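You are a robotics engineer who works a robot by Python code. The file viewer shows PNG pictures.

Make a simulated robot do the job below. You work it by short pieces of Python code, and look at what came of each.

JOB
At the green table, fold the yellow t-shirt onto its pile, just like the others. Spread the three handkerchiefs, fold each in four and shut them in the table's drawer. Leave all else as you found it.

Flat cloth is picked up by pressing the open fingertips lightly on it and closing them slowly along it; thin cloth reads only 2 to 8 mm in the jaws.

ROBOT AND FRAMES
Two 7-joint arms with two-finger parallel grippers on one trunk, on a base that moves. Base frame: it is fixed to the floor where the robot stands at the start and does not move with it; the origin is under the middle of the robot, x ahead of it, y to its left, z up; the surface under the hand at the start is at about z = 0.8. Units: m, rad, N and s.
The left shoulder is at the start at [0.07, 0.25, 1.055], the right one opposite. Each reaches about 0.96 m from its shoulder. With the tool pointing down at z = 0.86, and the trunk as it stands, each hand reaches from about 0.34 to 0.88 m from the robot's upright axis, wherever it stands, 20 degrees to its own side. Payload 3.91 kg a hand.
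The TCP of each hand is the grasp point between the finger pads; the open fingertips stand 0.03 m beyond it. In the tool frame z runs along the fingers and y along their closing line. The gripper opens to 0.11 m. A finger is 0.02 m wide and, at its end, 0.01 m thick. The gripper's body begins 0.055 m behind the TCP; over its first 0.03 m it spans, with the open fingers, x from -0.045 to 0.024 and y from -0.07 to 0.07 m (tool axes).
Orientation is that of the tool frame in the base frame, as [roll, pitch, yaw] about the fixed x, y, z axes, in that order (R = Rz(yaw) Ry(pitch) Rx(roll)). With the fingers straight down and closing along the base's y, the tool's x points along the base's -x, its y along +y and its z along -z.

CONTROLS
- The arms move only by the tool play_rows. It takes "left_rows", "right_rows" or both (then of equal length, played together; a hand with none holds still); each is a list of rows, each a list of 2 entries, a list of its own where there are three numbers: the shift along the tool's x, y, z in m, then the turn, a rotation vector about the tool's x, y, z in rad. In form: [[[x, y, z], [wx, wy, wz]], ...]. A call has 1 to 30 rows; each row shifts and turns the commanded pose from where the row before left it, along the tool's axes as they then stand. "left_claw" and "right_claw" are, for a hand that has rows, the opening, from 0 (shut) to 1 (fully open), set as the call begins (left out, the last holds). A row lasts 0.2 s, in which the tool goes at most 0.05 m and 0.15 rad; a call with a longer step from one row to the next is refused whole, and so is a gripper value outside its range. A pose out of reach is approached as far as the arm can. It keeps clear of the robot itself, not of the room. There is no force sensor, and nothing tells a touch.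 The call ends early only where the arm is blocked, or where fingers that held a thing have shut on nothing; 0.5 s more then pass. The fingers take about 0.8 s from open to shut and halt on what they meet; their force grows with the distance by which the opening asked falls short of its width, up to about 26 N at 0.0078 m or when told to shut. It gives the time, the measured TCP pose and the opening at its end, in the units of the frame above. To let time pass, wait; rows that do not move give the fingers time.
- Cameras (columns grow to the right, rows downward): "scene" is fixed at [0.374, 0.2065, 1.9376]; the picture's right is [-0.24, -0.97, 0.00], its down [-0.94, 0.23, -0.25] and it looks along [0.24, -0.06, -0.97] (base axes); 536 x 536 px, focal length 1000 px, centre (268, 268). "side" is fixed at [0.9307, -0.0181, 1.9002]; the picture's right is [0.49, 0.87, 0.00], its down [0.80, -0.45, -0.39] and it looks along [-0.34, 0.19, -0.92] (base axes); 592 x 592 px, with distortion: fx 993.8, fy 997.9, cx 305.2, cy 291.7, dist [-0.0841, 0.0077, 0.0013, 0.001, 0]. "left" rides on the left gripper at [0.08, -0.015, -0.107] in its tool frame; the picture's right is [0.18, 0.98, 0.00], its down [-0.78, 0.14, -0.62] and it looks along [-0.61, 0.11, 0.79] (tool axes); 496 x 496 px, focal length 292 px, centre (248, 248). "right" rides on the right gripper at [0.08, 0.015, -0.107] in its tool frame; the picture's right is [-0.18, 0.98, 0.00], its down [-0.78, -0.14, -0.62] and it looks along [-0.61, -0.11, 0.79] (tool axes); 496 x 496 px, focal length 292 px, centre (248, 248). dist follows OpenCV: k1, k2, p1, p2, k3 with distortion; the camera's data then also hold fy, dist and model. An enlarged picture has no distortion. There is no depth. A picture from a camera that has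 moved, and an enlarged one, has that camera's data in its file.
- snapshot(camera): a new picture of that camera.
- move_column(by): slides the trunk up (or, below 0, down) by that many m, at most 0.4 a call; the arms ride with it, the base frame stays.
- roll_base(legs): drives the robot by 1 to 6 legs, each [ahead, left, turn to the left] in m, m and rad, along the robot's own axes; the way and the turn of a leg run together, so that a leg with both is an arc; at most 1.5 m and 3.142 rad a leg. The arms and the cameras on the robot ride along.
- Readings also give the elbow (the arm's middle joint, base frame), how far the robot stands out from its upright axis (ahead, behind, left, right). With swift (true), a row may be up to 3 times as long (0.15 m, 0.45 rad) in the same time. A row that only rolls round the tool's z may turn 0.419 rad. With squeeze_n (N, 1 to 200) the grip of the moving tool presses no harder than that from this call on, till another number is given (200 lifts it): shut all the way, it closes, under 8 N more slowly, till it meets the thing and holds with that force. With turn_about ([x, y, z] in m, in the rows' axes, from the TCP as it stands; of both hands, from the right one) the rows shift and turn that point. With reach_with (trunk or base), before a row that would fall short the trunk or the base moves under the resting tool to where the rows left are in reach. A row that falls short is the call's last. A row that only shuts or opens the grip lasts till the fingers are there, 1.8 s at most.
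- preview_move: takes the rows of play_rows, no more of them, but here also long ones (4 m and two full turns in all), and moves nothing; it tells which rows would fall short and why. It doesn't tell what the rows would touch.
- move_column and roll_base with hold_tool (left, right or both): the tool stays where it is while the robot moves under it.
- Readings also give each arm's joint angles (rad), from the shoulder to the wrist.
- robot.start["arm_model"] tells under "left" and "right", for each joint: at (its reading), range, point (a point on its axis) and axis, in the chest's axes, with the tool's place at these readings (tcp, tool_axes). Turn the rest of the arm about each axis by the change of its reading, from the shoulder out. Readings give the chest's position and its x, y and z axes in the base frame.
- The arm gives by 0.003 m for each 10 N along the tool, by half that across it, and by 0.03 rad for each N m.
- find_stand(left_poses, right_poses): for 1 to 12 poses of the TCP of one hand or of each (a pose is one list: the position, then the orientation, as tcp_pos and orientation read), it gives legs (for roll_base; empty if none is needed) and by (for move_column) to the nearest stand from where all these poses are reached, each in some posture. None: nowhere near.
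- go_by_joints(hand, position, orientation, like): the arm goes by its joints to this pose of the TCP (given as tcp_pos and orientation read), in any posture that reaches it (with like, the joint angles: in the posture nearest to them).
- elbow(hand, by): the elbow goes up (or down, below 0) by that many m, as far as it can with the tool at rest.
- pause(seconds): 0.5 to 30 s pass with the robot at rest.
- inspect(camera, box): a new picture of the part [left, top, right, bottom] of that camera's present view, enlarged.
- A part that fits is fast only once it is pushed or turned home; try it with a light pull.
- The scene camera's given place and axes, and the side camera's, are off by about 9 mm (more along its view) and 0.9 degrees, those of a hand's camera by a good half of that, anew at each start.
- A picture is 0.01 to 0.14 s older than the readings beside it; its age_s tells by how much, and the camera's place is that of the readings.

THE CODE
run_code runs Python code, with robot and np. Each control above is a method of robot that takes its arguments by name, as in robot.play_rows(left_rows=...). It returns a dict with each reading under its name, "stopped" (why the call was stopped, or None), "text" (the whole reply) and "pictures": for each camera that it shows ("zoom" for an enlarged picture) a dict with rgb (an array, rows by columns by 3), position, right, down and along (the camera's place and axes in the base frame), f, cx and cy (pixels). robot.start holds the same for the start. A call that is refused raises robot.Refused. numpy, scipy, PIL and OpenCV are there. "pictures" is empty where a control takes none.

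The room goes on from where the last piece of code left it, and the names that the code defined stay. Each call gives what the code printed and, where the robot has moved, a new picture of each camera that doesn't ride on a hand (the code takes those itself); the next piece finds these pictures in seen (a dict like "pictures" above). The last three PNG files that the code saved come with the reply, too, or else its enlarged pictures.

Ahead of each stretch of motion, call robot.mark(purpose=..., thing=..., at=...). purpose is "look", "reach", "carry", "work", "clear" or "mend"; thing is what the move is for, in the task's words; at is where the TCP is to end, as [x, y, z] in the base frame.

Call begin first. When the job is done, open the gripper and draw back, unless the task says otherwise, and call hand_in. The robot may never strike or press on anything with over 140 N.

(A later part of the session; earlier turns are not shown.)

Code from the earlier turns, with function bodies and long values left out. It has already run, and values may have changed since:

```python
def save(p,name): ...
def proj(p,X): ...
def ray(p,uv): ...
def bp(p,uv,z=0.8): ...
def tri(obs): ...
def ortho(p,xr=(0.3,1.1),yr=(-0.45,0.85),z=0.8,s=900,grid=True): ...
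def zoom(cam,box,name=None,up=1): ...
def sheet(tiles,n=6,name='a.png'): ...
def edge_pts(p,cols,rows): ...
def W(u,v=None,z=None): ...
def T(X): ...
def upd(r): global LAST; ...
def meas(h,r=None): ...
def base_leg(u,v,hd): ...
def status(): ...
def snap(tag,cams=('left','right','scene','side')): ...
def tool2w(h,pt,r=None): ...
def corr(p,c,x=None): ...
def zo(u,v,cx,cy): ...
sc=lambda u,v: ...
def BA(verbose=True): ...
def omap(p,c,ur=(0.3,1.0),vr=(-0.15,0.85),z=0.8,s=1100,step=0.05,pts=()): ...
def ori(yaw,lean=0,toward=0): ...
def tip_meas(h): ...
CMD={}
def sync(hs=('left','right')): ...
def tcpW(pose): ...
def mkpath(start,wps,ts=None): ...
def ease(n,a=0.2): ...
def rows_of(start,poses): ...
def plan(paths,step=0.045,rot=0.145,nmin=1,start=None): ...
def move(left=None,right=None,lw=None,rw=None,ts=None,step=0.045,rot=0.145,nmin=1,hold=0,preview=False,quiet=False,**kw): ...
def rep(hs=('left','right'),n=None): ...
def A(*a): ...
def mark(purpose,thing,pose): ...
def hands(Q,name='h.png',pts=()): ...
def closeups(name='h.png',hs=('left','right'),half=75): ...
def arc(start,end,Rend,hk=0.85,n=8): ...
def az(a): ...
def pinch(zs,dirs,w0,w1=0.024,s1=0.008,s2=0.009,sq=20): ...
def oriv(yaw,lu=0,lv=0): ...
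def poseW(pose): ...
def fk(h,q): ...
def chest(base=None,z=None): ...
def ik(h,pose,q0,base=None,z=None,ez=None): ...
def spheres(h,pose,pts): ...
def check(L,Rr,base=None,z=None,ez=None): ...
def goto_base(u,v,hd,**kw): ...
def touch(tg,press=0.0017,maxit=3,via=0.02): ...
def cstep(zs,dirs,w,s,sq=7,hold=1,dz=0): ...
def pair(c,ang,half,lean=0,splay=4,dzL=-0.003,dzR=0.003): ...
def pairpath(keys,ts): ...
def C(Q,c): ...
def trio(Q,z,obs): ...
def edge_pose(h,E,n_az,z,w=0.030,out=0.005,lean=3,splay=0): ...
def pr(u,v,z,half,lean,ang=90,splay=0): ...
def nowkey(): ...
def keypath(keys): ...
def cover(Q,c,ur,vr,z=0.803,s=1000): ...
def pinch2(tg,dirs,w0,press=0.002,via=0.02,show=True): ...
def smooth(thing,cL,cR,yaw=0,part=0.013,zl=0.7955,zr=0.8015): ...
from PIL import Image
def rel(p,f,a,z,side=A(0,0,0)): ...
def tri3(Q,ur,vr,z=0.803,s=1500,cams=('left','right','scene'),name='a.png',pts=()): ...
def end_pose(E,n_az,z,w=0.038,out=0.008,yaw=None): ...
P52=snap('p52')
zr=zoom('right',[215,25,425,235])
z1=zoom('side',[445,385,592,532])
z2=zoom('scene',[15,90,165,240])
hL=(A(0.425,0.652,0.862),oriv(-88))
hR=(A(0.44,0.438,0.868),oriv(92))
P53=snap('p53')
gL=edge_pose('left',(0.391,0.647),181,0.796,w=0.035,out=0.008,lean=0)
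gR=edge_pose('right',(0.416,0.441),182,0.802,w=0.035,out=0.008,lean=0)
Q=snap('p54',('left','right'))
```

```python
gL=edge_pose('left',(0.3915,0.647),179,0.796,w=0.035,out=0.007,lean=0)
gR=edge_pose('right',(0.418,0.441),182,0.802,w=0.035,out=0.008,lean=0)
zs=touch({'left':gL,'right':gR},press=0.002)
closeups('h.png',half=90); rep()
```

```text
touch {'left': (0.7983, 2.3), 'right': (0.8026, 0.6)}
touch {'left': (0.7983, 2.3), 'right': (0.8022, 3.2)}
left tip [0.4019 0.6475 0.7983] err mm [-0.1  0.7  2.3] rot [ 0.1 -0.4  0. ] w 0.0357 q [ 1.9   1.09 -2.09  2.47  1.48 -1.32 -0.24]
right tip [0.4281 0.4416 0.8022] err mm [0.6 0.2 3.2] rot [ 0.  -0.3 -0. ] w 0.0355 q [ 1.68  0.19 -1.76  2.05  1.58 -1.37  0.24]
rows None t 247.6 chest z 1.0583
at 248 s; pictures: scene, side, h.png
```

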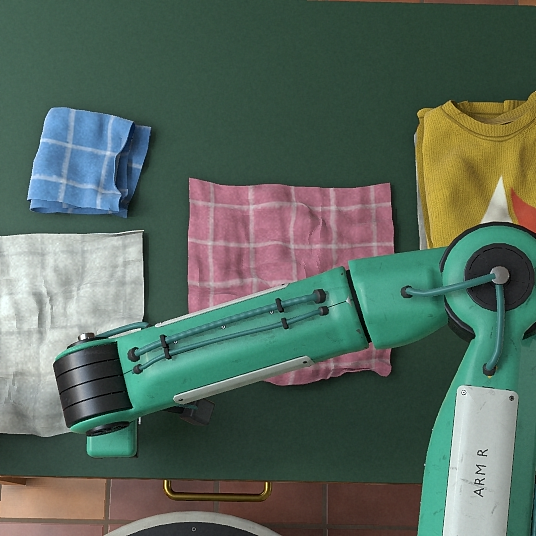

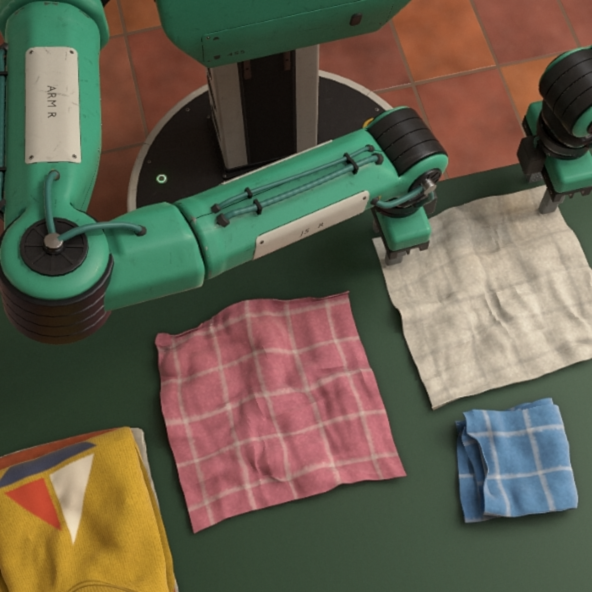

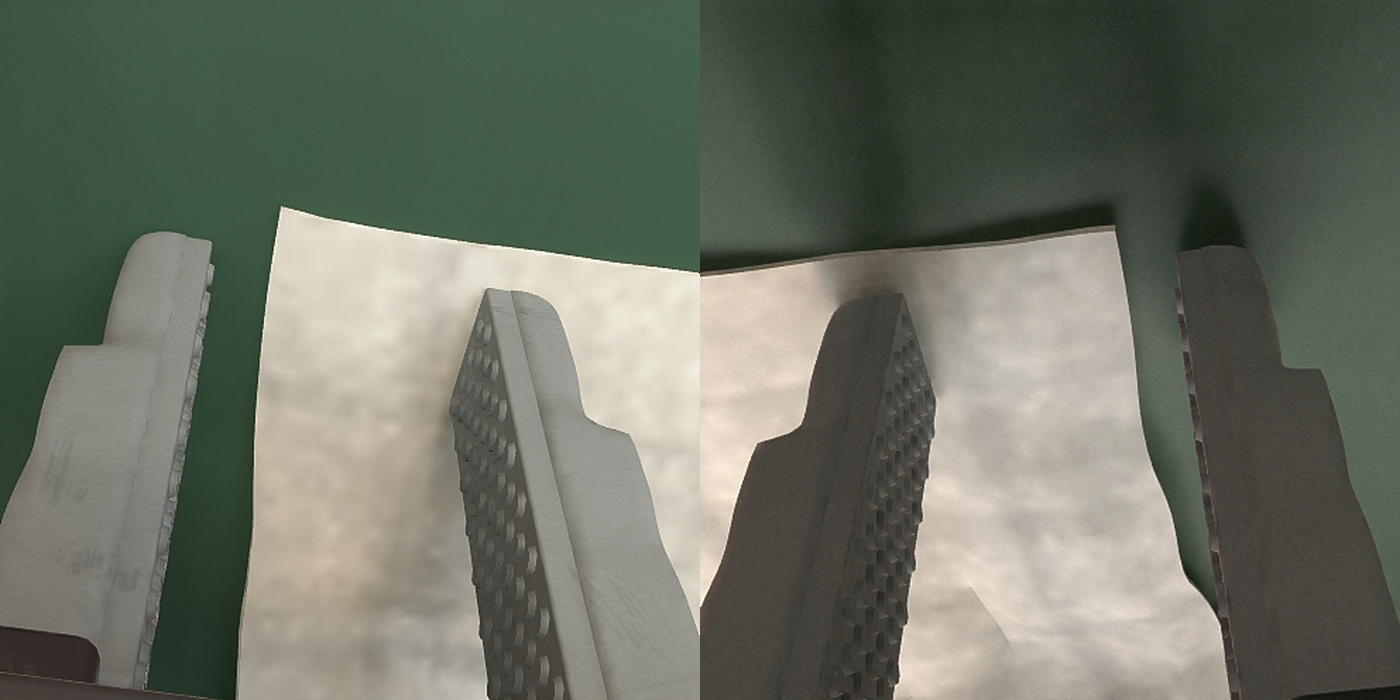

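```python
dirs={'left':az(-1),'right':az(2)}
cstep(zs,dirs,0.0165,0.0068)
cstep(zs,dirs,0.0,0.0068,sq=20,hold=3,dz=0.0003)
closeups('h.png',('left','right'),90); rep()
```

```text
w {'left': 0.0241, 'right': 0.0231} dz {'left': 2.1, 'right': 2.0}
w {'left': 0.0025, 'right': 0.0023} dz {'left': 2.0, 'right': 1.7}
left tip [0.4156 0.6474 0.7986] err mm [-0.   0.8  2. ] rot [-0.1 -0.2  0. ] w 0.0025 q [ 1.9   1.08 -2.08  2.43  1.5  -1.32 -0.27]
right tip [0.4412 0.4418 0.8022] err mm [0.1 0.  1.7] rot [-0.2 -0.3  0. ] w 0.0023 q [ 1.68  0.2  -1.76  2.02  1.58 -1.38  0.2 ]
rows None t 249.7 chest z 1.0581
at 250 s; pictures: scene, side, h.png
```

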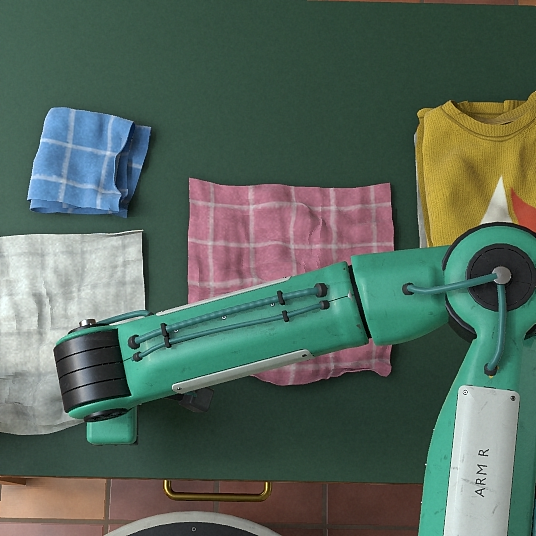

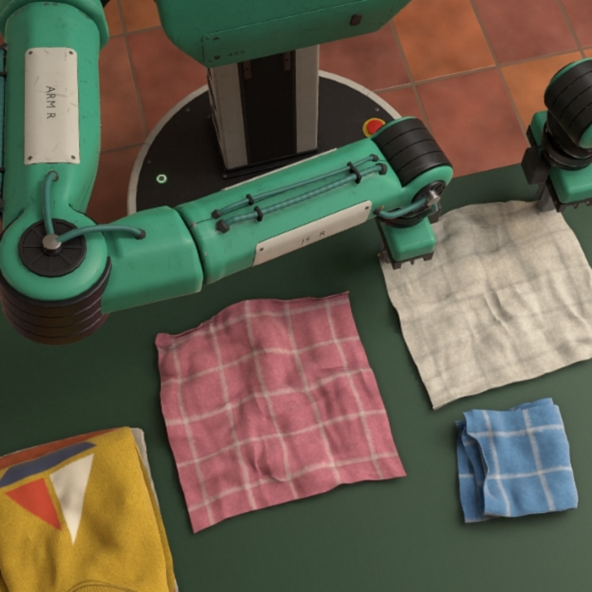

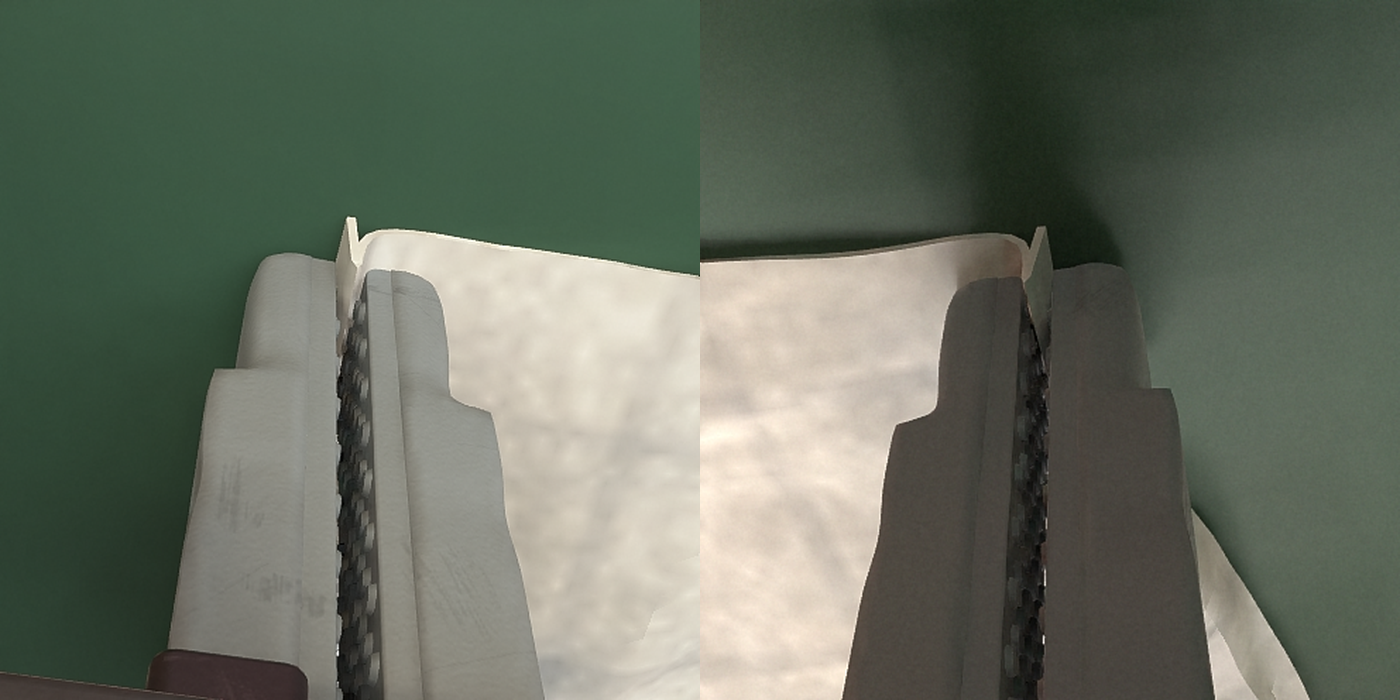

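```python
eL=(A(0.604,0.656,0.817),oriv(-88,30,0)); eR=(A(0.617,0.448,0.822),oriv(92,30,0))
fL=arc(CMD['left'],eL[0],eL[1],hk=0.8); fR=arc(CMD['right'],eR[0],eR[1],hk=0.8)
check([fL(t) for t in(0.3,0.6,1)],[fR(t) for t in(0.3,0.6,1)])
mark('work','white handkerchief',eR)
move(left=fL,right=fR,step=0.03)
P55=snap('p55'); hands(P55,'h.png')
tri3(P55,(0.44,0.72),(0.39,0.72),cams=('left','right','scene'),z=0.801)
```

```text
[0.459 0.649 0.862] clr 0.090 11 11 err 0.000 0.000 [ 1.9  1.  -1.9  2.2  1.8 -1.5 -0.5] [ 1.8  0.2 -1.7  1.8  1.9 -1.4 -0. ]
[0.536 0.653 0.881] clr 0.091 11 11 err 0.000 0.000 [ 1.8  0.9 -1.8  1.8  2.  -1.7 -0.6] [ 1.8  0.2 -1.7  1.5  2.1 -1.5 -0.3]
[0.604 0.656 0.817] clr 0.092 11 11 err 0.000 0.000 [ 1.8  0.6 -2.1  1.4  2.2 -1.6 -0.9] [ 1.8 -0.  -2.1  1.   2.5 -1.6 -0.7]
left tip [0.6036 0.6571 0.8162] err mm [-0.4  1.1 -0.8] rot [-0.1 -0.1 -0.1] w 0.0023 q [ 1.76  0.66 -2.    1.45  2.1  -1.68 -0.85]
right tip [0.6178 0.4482 0.8223] err mm [0.8 0.2 0.3] rot [-0.2  0.1  0.2] w 0.0023 q [ 1.55  0.04 -1.66  1.04  2.03 -1.76 -0.58]
rows 11 t 252.5 chest z 1.0592
at 254 s; pictures: scene, side, h.png, a.png
```

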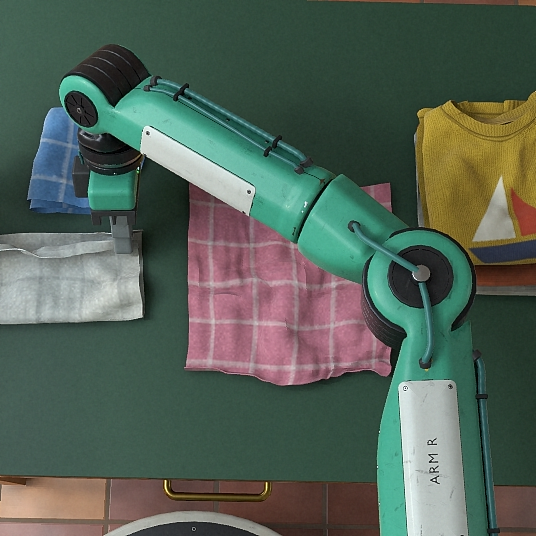

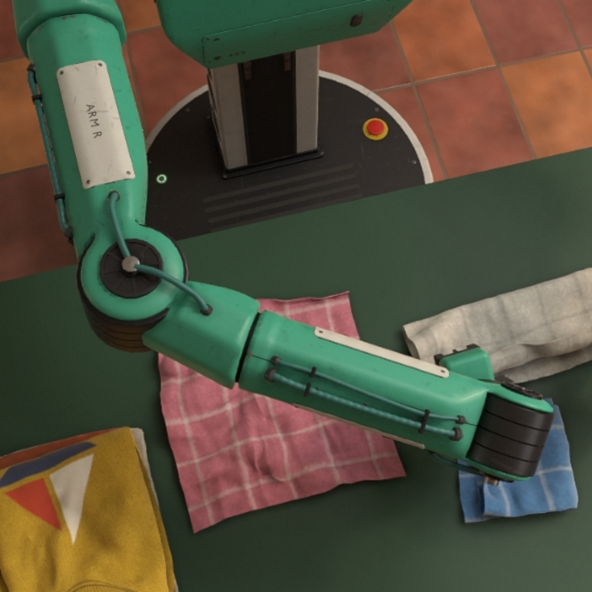

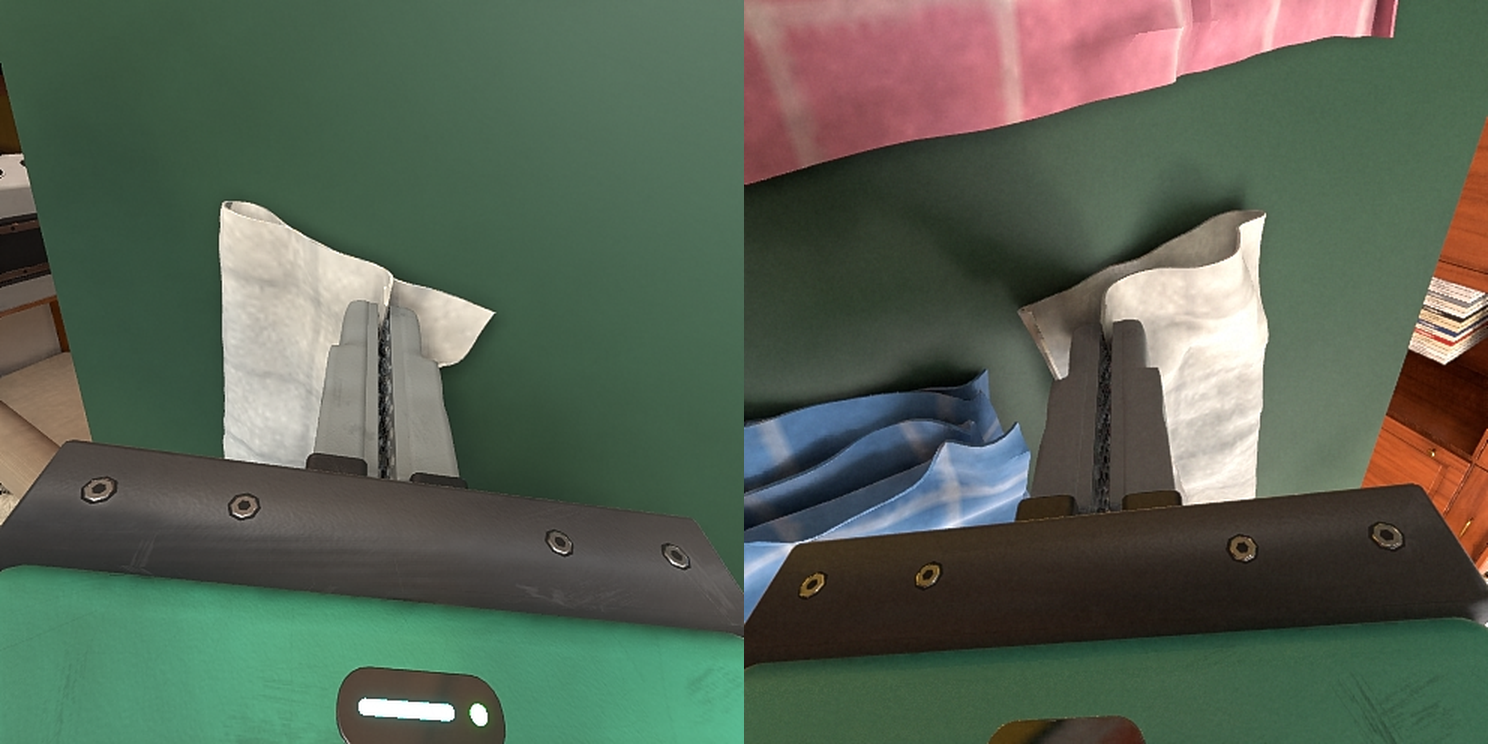

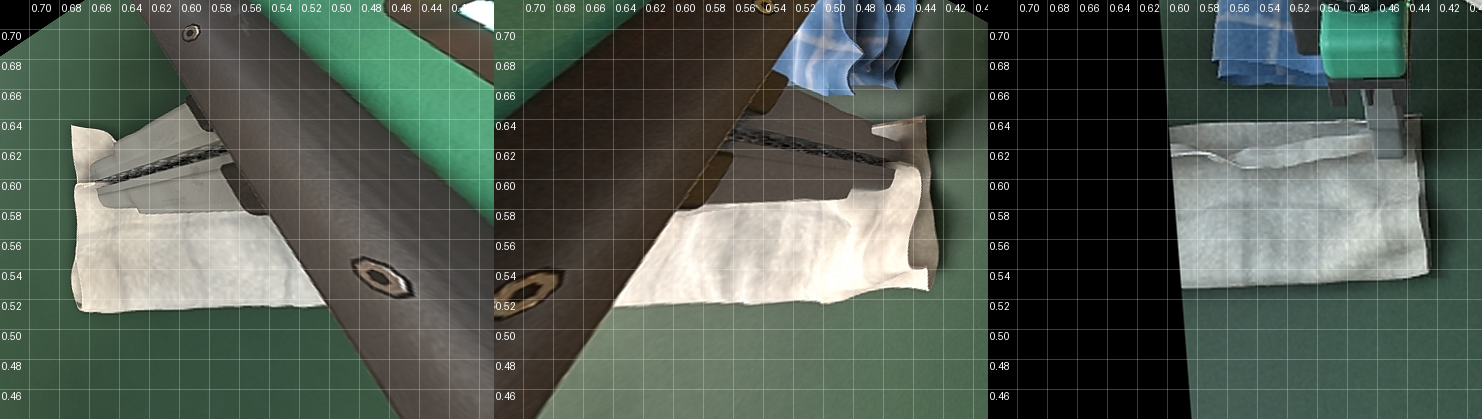

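```python
L0,R0_=CMD['left'],CMD['right']; f=az(2)
eL=(rel(L0,f,0.045,0.065),oriv(-88,12,0)); eR=(rel(R0_,f,0.015,0.065),oriv(85,12,0))
move(left=[(rel(L0,f,0.005,-0.004),None)],right=[(rel(R0_,f,0.003,-0.005),None)],quiet=True)
mark('clear','white handkerchief',eR)
move(left=[(rel(L0,f,0.011,-0.003),None)],right=[(rel(R0_,f,0.008,-0.004),None)],lw=0.018,rw=0.015,nmin=2,squeeze_n=200,quiet=True)
move(left=[(rel(L0,f,0.040,-0.002),None),eL],right=[(rel(R0_,f,0.023,0.0),None),eR],ts=[0,0.5,1],nmin=5)
P56=snap('p56'); hands(P56,'h.png')
tri3(P56,(0.44,0.72),(0.39,0.72),cams=('left','right','scene'),z=0.803)
```

```text
left tip [0.6485 0.6588 0.8814] err mm [-0.4  1.2 -0.6] rot [-0.1  0.1 -0.1] w 0.0185 q [ 1.89  0.71 -1.96  1.52  1.96 -1.57 -0.81]
right tip [0.6323 0.4491 0.8866] err mm [ 0.3  0.6 -0.4] rot [-0.2 -0.2  0.1] w 0.0153 q [ 1.71  0.11 -1.66  1.27  1.91 -1.62 -0.33]
rows 6 t 260.1 chest z 1.0586
at 260 s; pictures: scene, side, h.png, a.png
```

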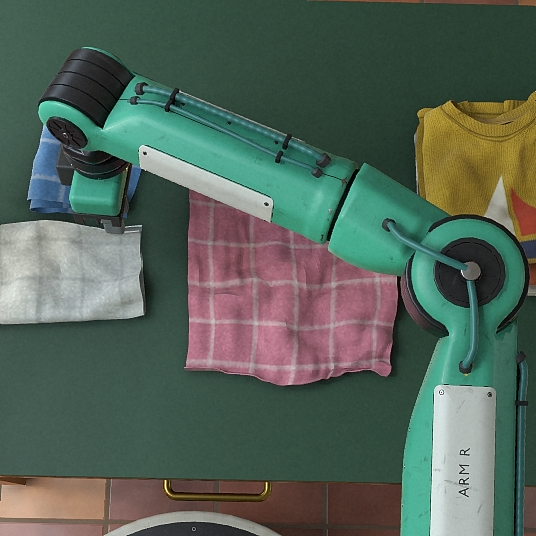

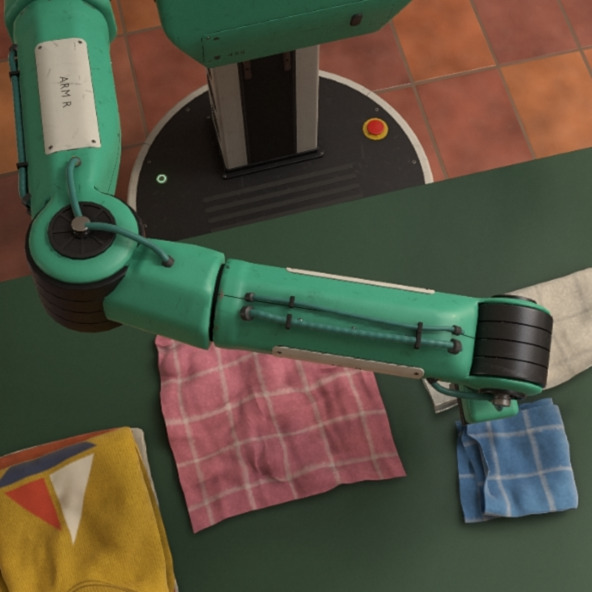

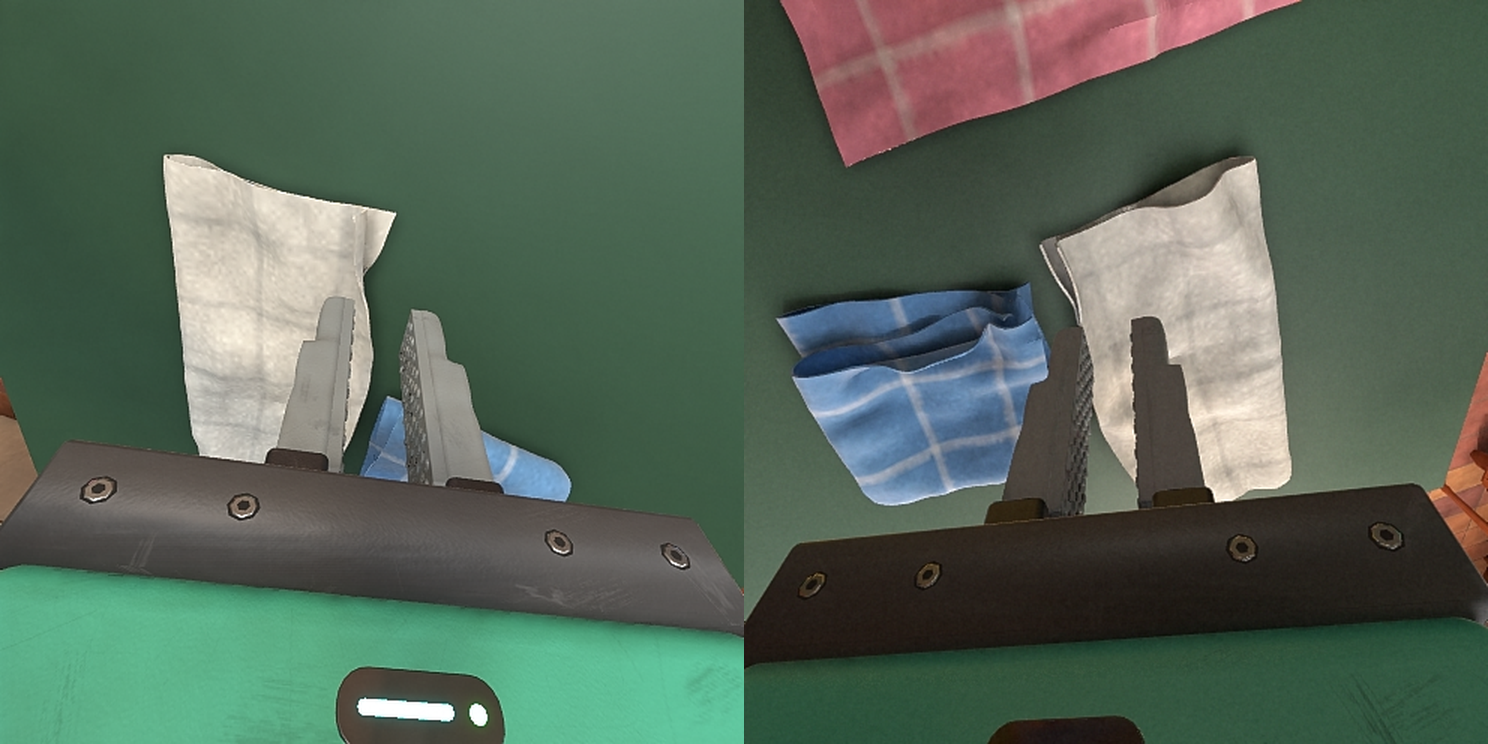

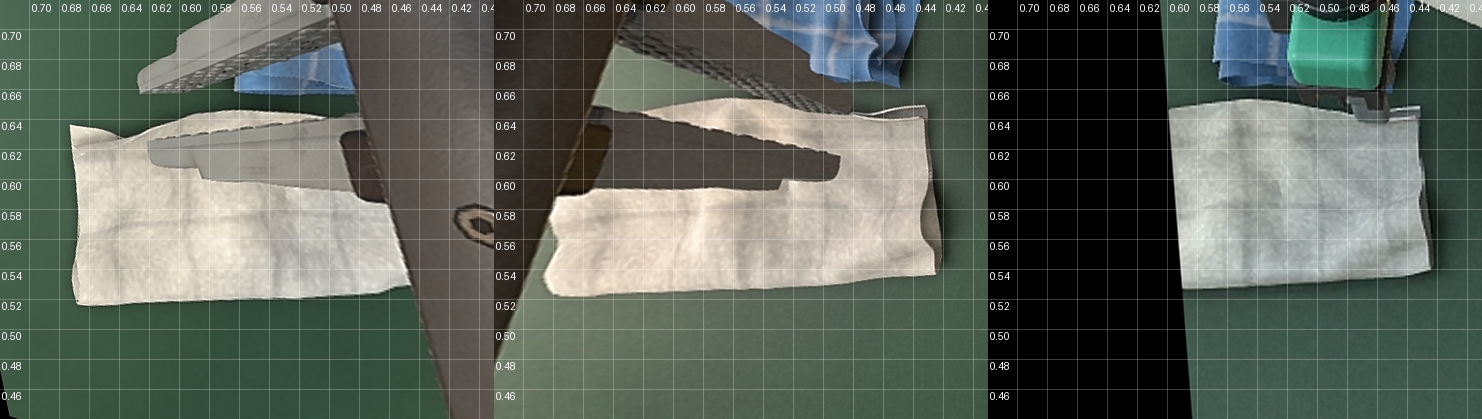

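```python
g=end_pose((0.574,0.669),91,0.7965,w=0.036,out=0.006)
idleR=(A(0.47,0.11,0.885),oriv(90))
e=(A(0.587,0.455,0.822),oriv(3,2,-42))
check([(g[0]+A(0,0,0.04),g[1]),g,e,(e[0]+A(0,-0.07,0.06),oriv(3,0,-25))],[idleR]*4)
mark('reach','white handkerchief',g)
move(left=[(g[0]+A(0,0,0.04),g[1])],right=[idleR],lw=0.036,rw=0.03,squeeze_n=200)
P57=snap('p57'); hands(P57,'h.png')
sheet([omap(P57['left'],'left',ur=(0.49,0.67),vr=(0.58,0.72),z=0.801,s=3600,step=0.02,pts=[g[0]]),omap(P57['right'],'right',ur=(0.42,0.60),vr=(0.10,0.24),z=0.803,s=3600,step=0.02)],2,'a.png')
```

```text
[0.574 0.657 0.836] clr 0.442 14 15 err 0.000 0.000 [ 1.9  0.9 -2.   1.9  1.7 -1.4  1. ] [ 2.   1.1 -1.9  2.3  1.7 -1.5 -0.5]
[0.574 0.657 0.796] clr 0.448 11 11 err 0.000 0.000 [ 1.9  0.9 -2.1  1.9  1.7 -1.3  1. ] [ 2.   1.1 -1.9  2.3  1.7 -1.5 -0.5]
[0.587 0.455 0.822] clr 0.127 11 14 err 0.000 0.000 [ 1.8  0.  -2.   1.5  1.7 -1.9  1.4] [ 2.   1.1 -1.9  2.3  1.7 -1.5 -0.5]
[0.587 0.385 0.882] clr 0.102 11 11 err 0.000 0.000 [ 1.7  0.1 -1.7  1.5  1.7 -1.9  1.4] [ 2.   1.1 -1.9  2.3  1.7 -1.5 -0.5]
left tip [0.5739 0.6582 0.8361] err mm [-0.3  1.2 -0.4] rot [ 0.   0.2 -0.1] w 0.0363 q [ 2.04  0.86 -2.18  1.96  1.77 -1.24  0.98]
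right tip [0.4708 0.1098 0.8853] err mm [ 0.8 -0.2  0.3] rot [-0.2 -0.   0.2] w 0.0304 q [ 1.82  1.15 -1.7   2.27  1.71 -1.58 -0.46]
rows 13 t 263.8 chest z 1.0584
at 264 s; pictures: scene, side, h.png, a.png
```

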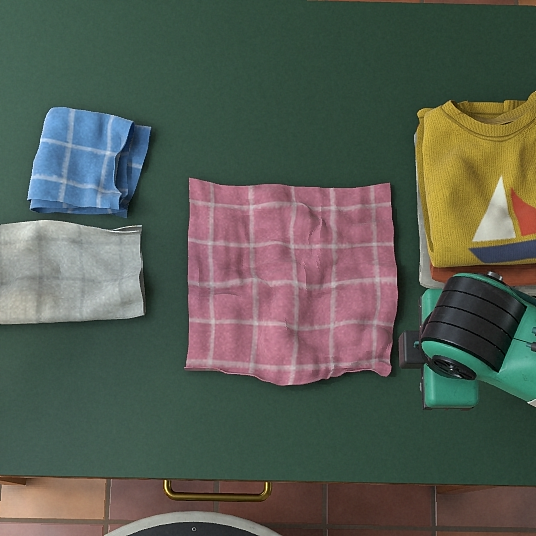

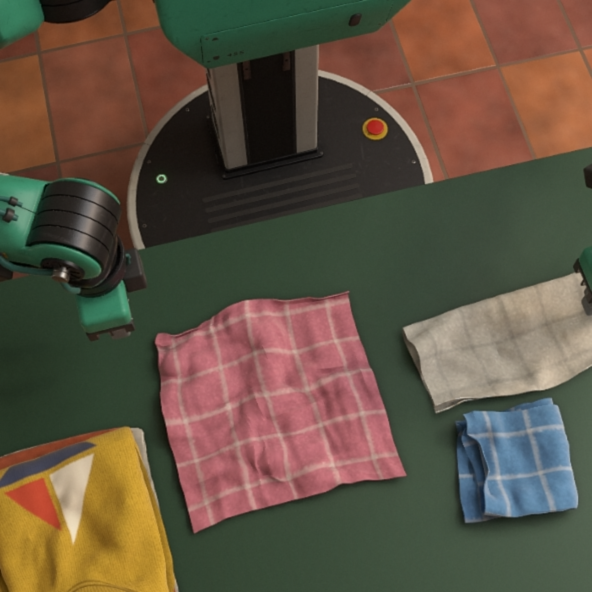

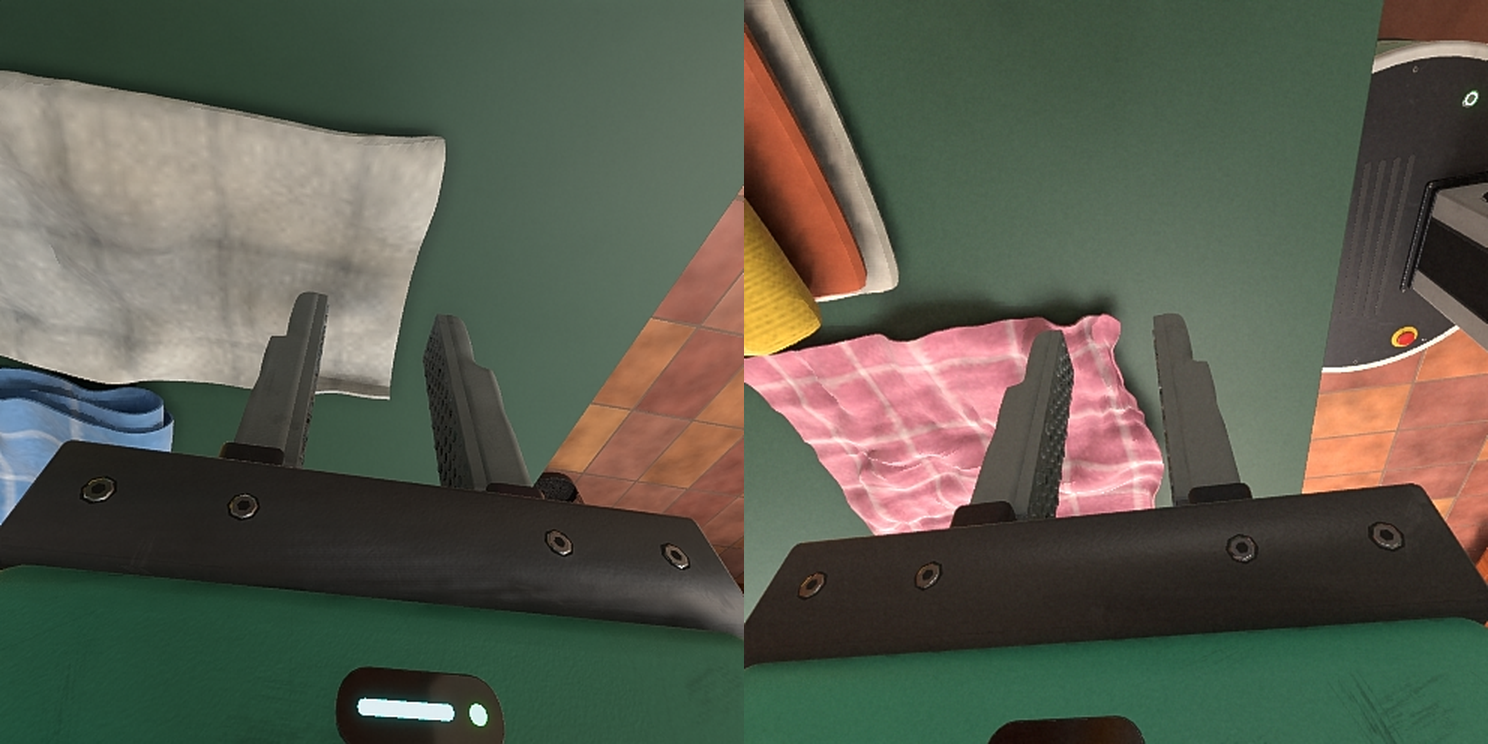

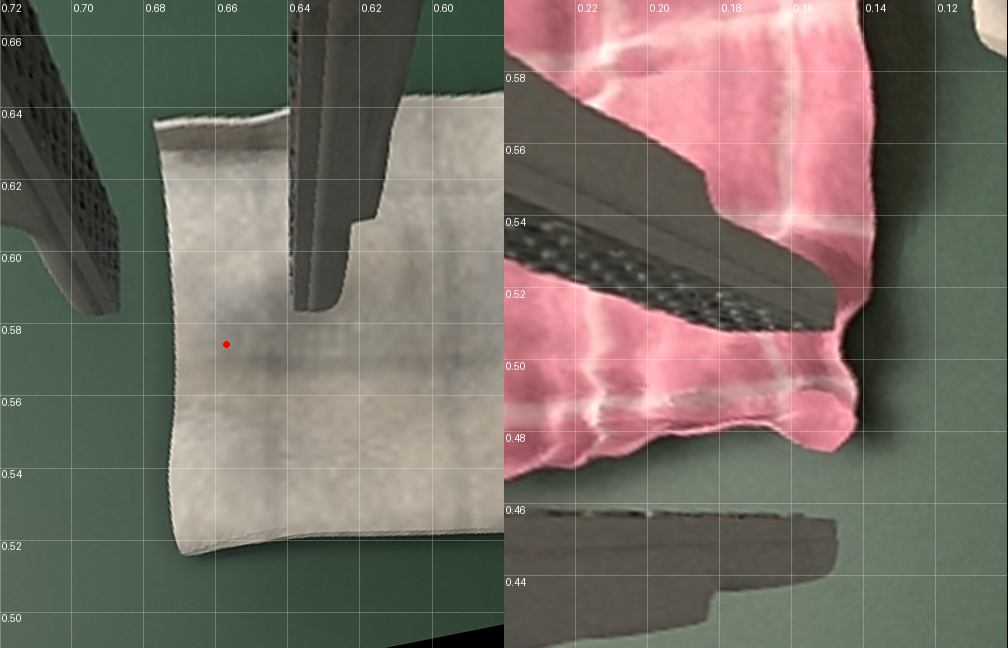

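```python
g=end_pose((0.575,0.671),91,0.7965,w=0.036,out=0.006)
zs=touch({'left':g},press=0.002)
closeups('h.png',('left',),100)
```

```text
touch {'left': (0.7976, 1.1)}
touch {'left': (0.7973, 3.8)}
at 265 s; pictures: scene, side, h.png
```

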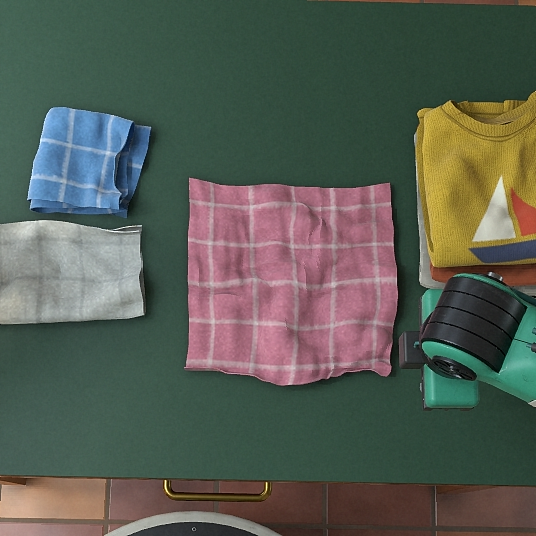

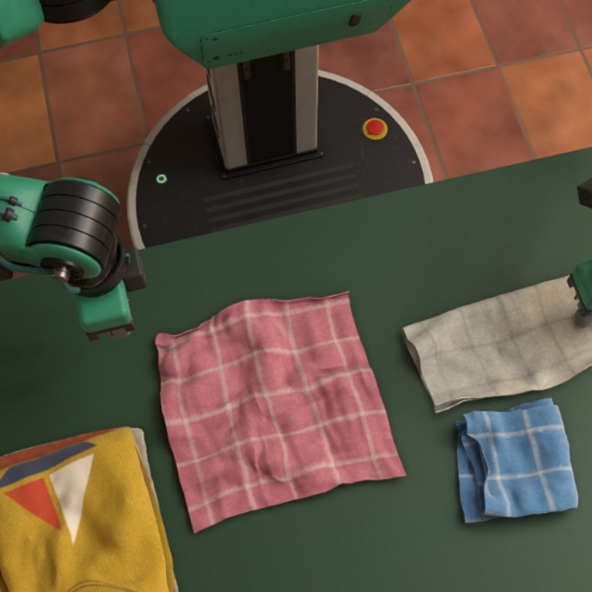

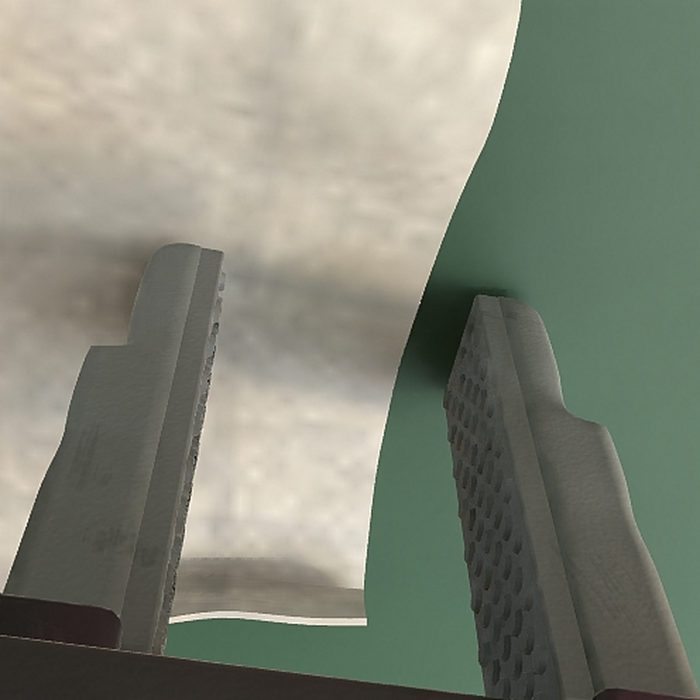

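```python
dirs={'left':az(-89)}
cstep(zs,dirs,0.017,0.0068)
cstep(zs,dirs,0.0,0.0068,sq=20,hold=3,dz=0.0003)
closeups('h.png',('left',),100); rep(('left',))
```

```text
w {'left': 0.0271} dz {'left': 2.0}
w {'left': 0.008} dz {'left': 1.8}
left tip [0.5755 0.646  0.7974] err mm [0.  0.6 1.8] rot [-0.4 -0.1 -0.1] w 0.008 q [ 1.92  0.85 -2.13  1.95  1.69 -1.21  1.02]
rows None t 267.4 chest z 1.0573
at 267 s; pictures: scene, side, h.png
```

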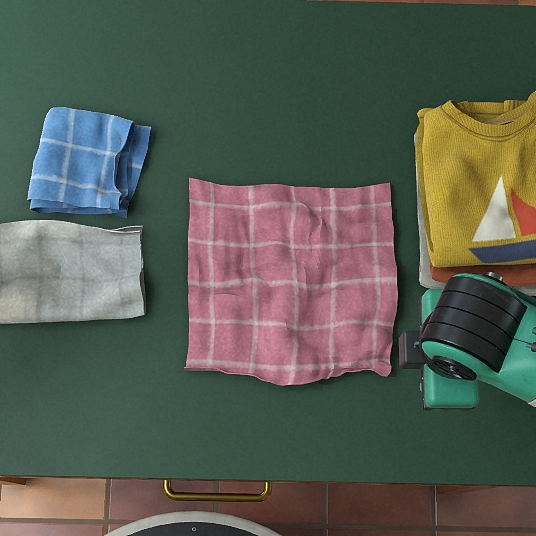

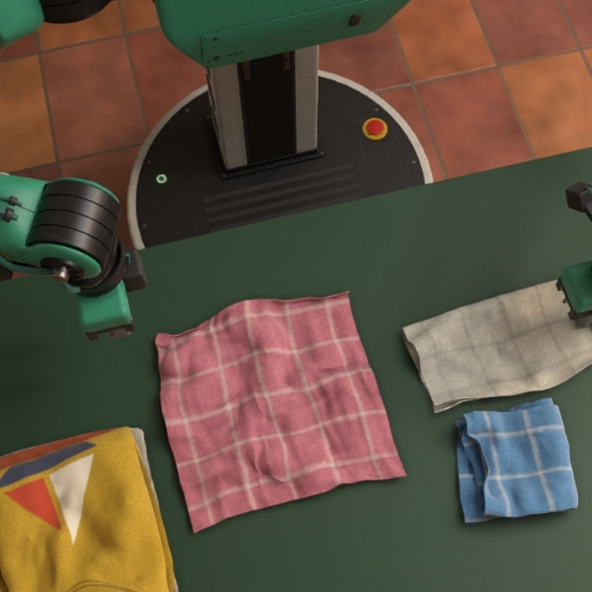

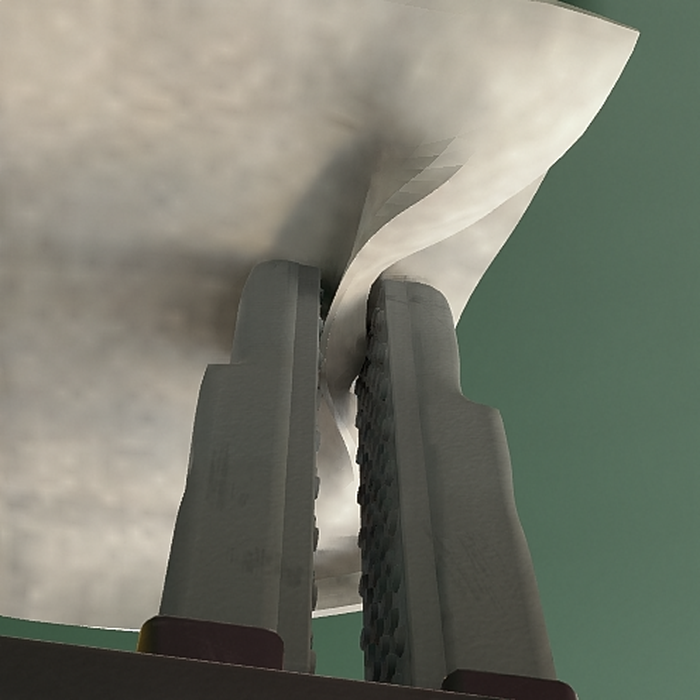

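```python
e=(A(0.586,0.453,0.822),oriv(3,2,-40))
fL=arc(CMD['left'],e[0],e[1],hk=0.85)
mark('work','white handkerchief',e)
move(left=fL,step=0.028)
P58=snap('p58'); hands(P58,'h.png')
tri3(P58,(0.49,0.69),(0.38,0.61),z=0.803,s=2400,cams=('left','scene','side'))
```

```text
left tip [0.5857 0.4535 0.8218] err mm [-0.3  0.5 -0.2] rot [-0.1 -0.2 -0.2] w 0.0082 q [ 1.91 -0.02 -2.17  1.52  1.86 -1.7   1.39]
rows 13 t 270.4 chest z 1.0574
at 270 s; pictures: scene, side, h.png, a.png
```

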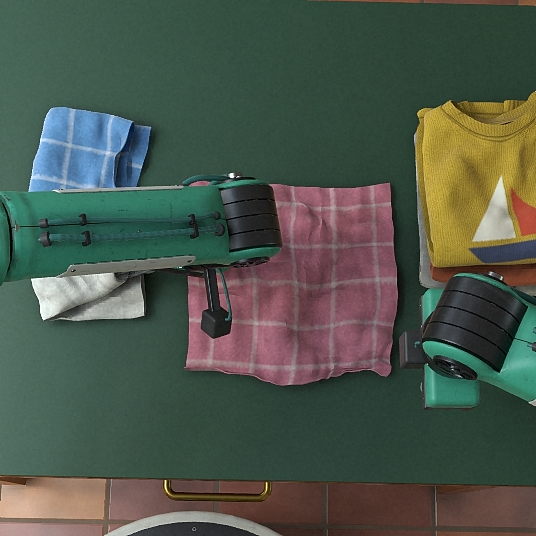

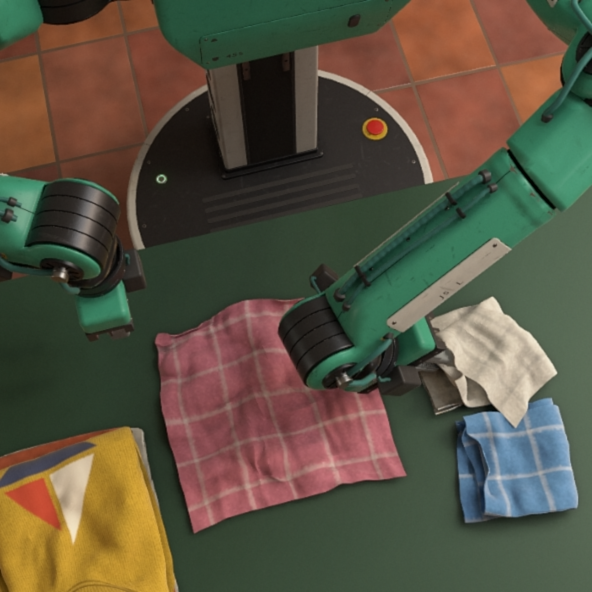

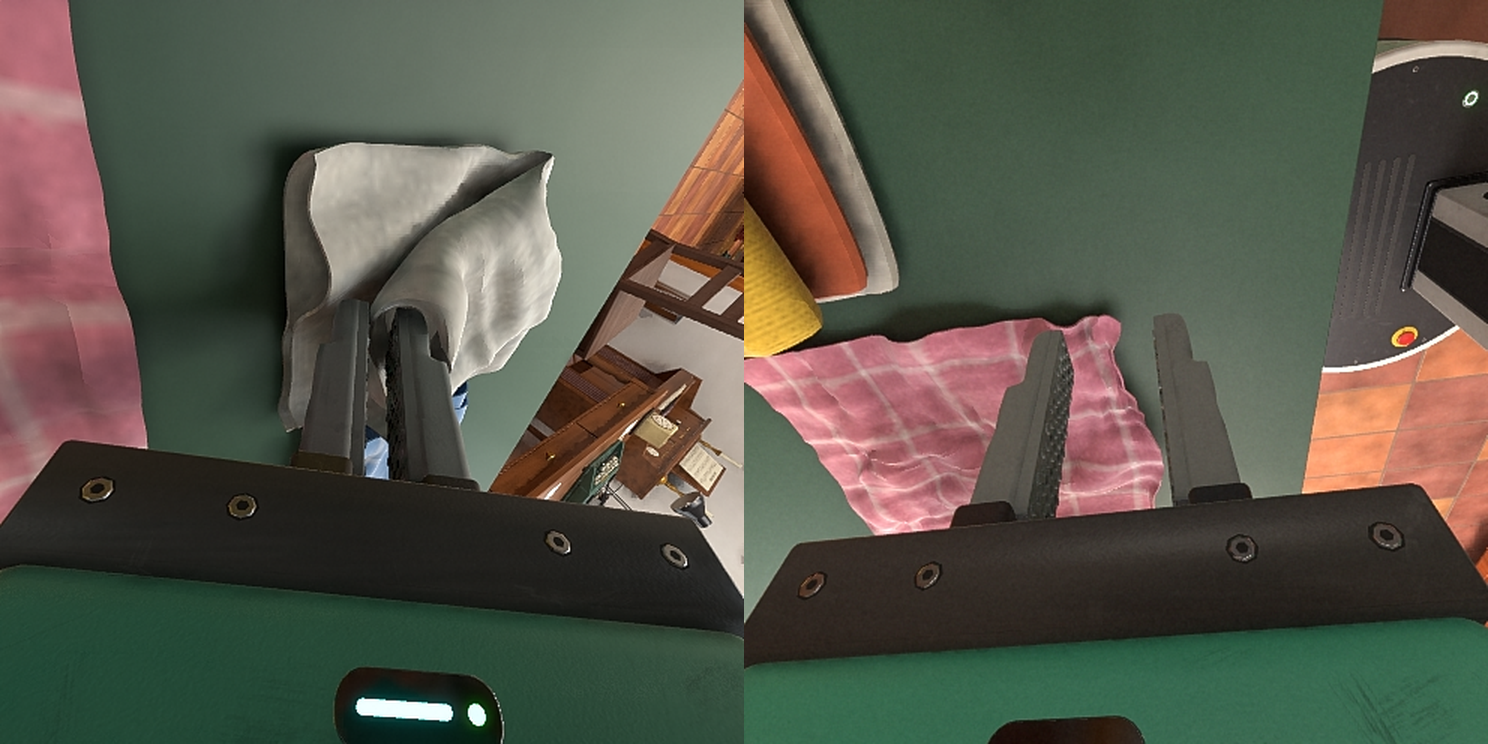

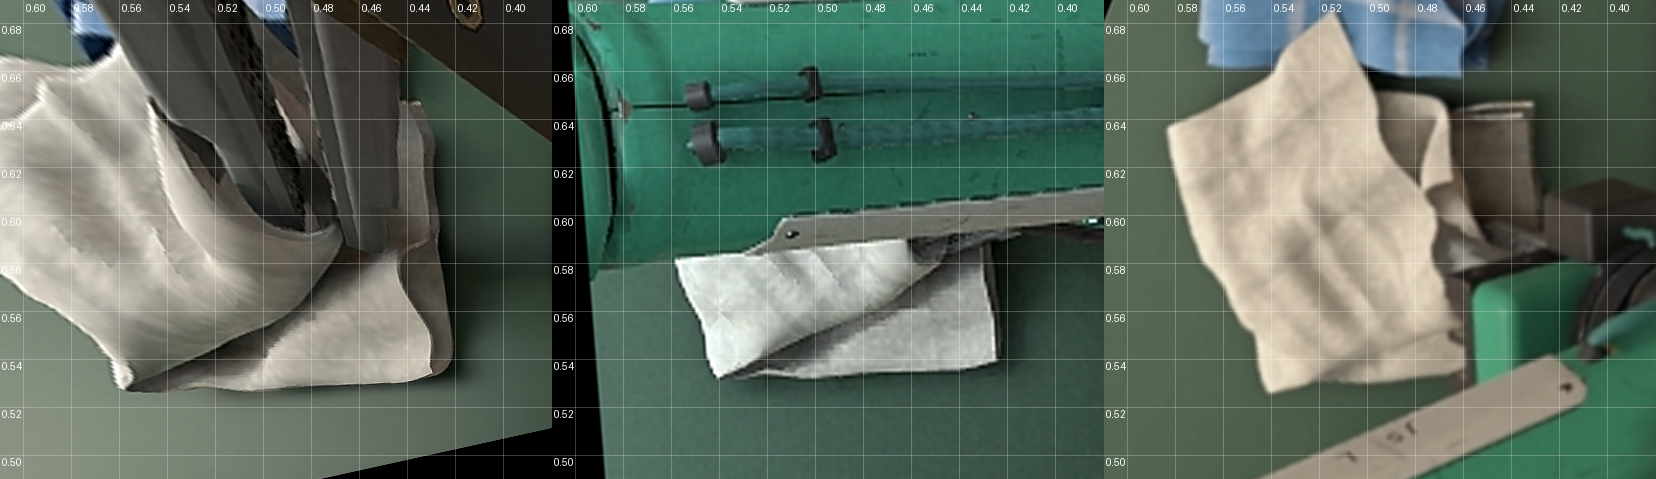

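```python
z0=zoom('left',[175,80,395,300]); z1=zoom('side',[415,285,565,435]); z2=zoom('scene',[15,230,165,340])
sheet([Image.fromarray(z0['rgb']).resize((800,800),Image.LANCZOS),Image.fromarray(z1['rgb']).resize((800,800),Image.LANCZOS)],2,'a.png')
Image.fromarray(z2['rgb']).save('b.png')
```

```text
at 270 s; pictures: a.png, b.png
```

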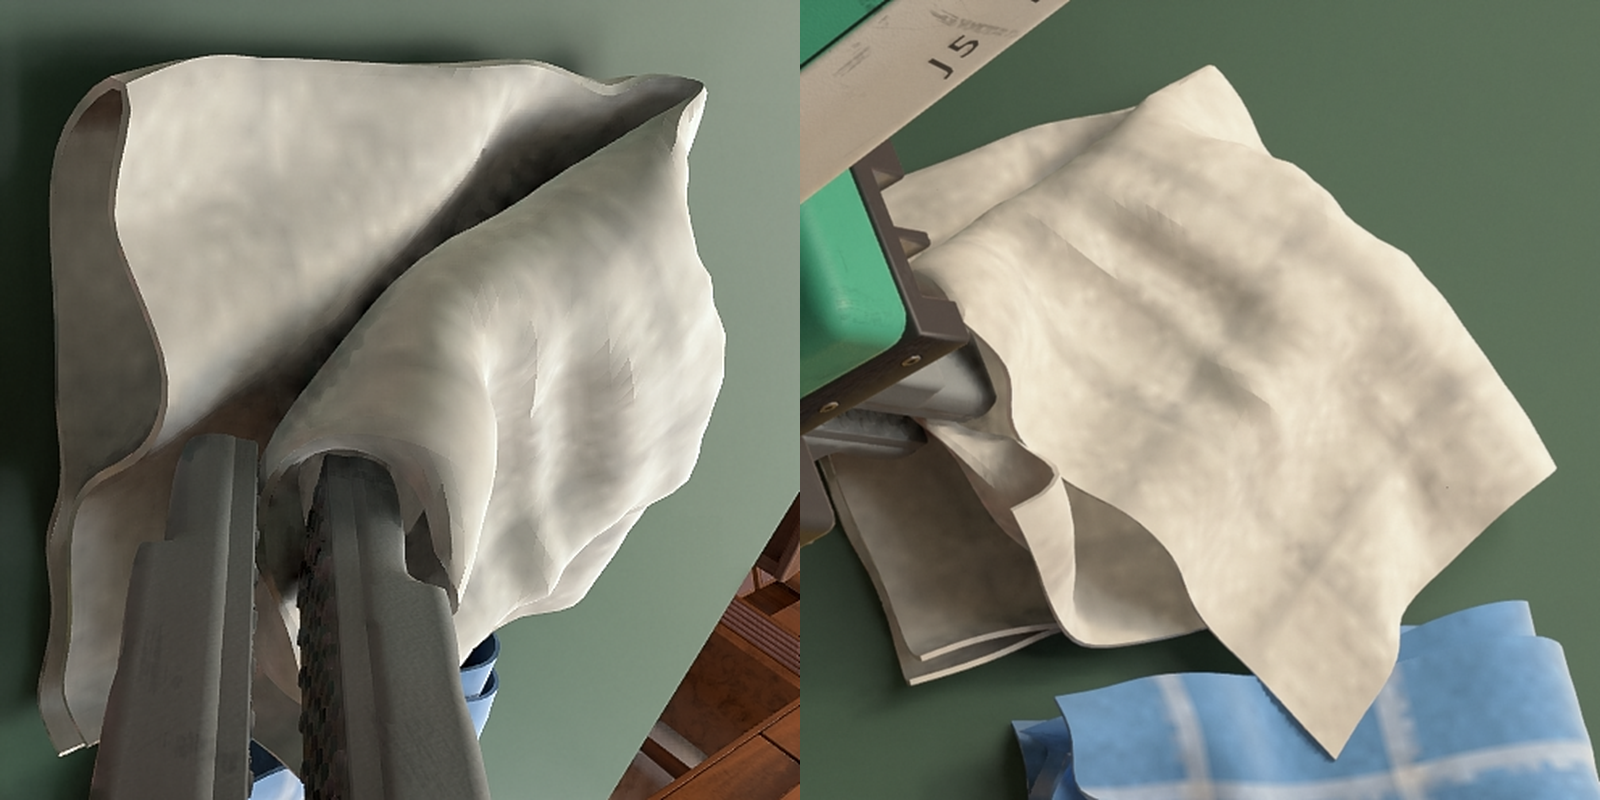

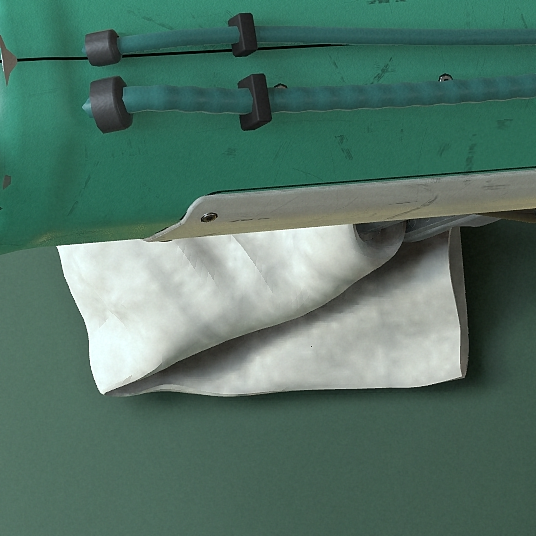

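```python
p=CMD['left'][0].copy()
eL=(p+A(-0.02,-0.075,0.065),oriv(3,0,-22))
mark('clear','white handkerchief',eL)
move(left=[(p+A(-0.002,-0.008,0.002),None)],lw=0.022,nmin=2,squeeze_n=200,quiet=True)
move(left=[(p+A(-0.012,-0.028,0.0),None),(p+A(-0.022,-0.055,0.002),None),eL],ts=[0,0.35,0.65,1],nmin=8)
P59=snap('p59'); hands(P59,'h.png')
tri3(P59,(0.49,0.71),(0.38,0.61),z=0.803,s=2400,cams=('left','scene','side'))
z0=zoom('left',[240,40,460,260]); z1=zoom('side',[400,285,570,455])
sheet([Image.fromarray(z0['rgb']).resize((800,800),Image.LANCZOS),Image.fromarray(z1['rgb']).resize((800,800),Image.LANCZOS)],2,'b.png')
```

```text
left tip [0.5656 0.3796 0.8863] err mm [-0.4  1.6 -0.7] rot [ 0.3  0.1 -0.1] w 0.0223 q [ 1.98  0.03 -1.97  1.58  1.94 -1.6   1.44]
rows 8 t 274.1 chest z 1.0578
at 274 s; pictures: scene, side, h.png, a.png, b.png
```

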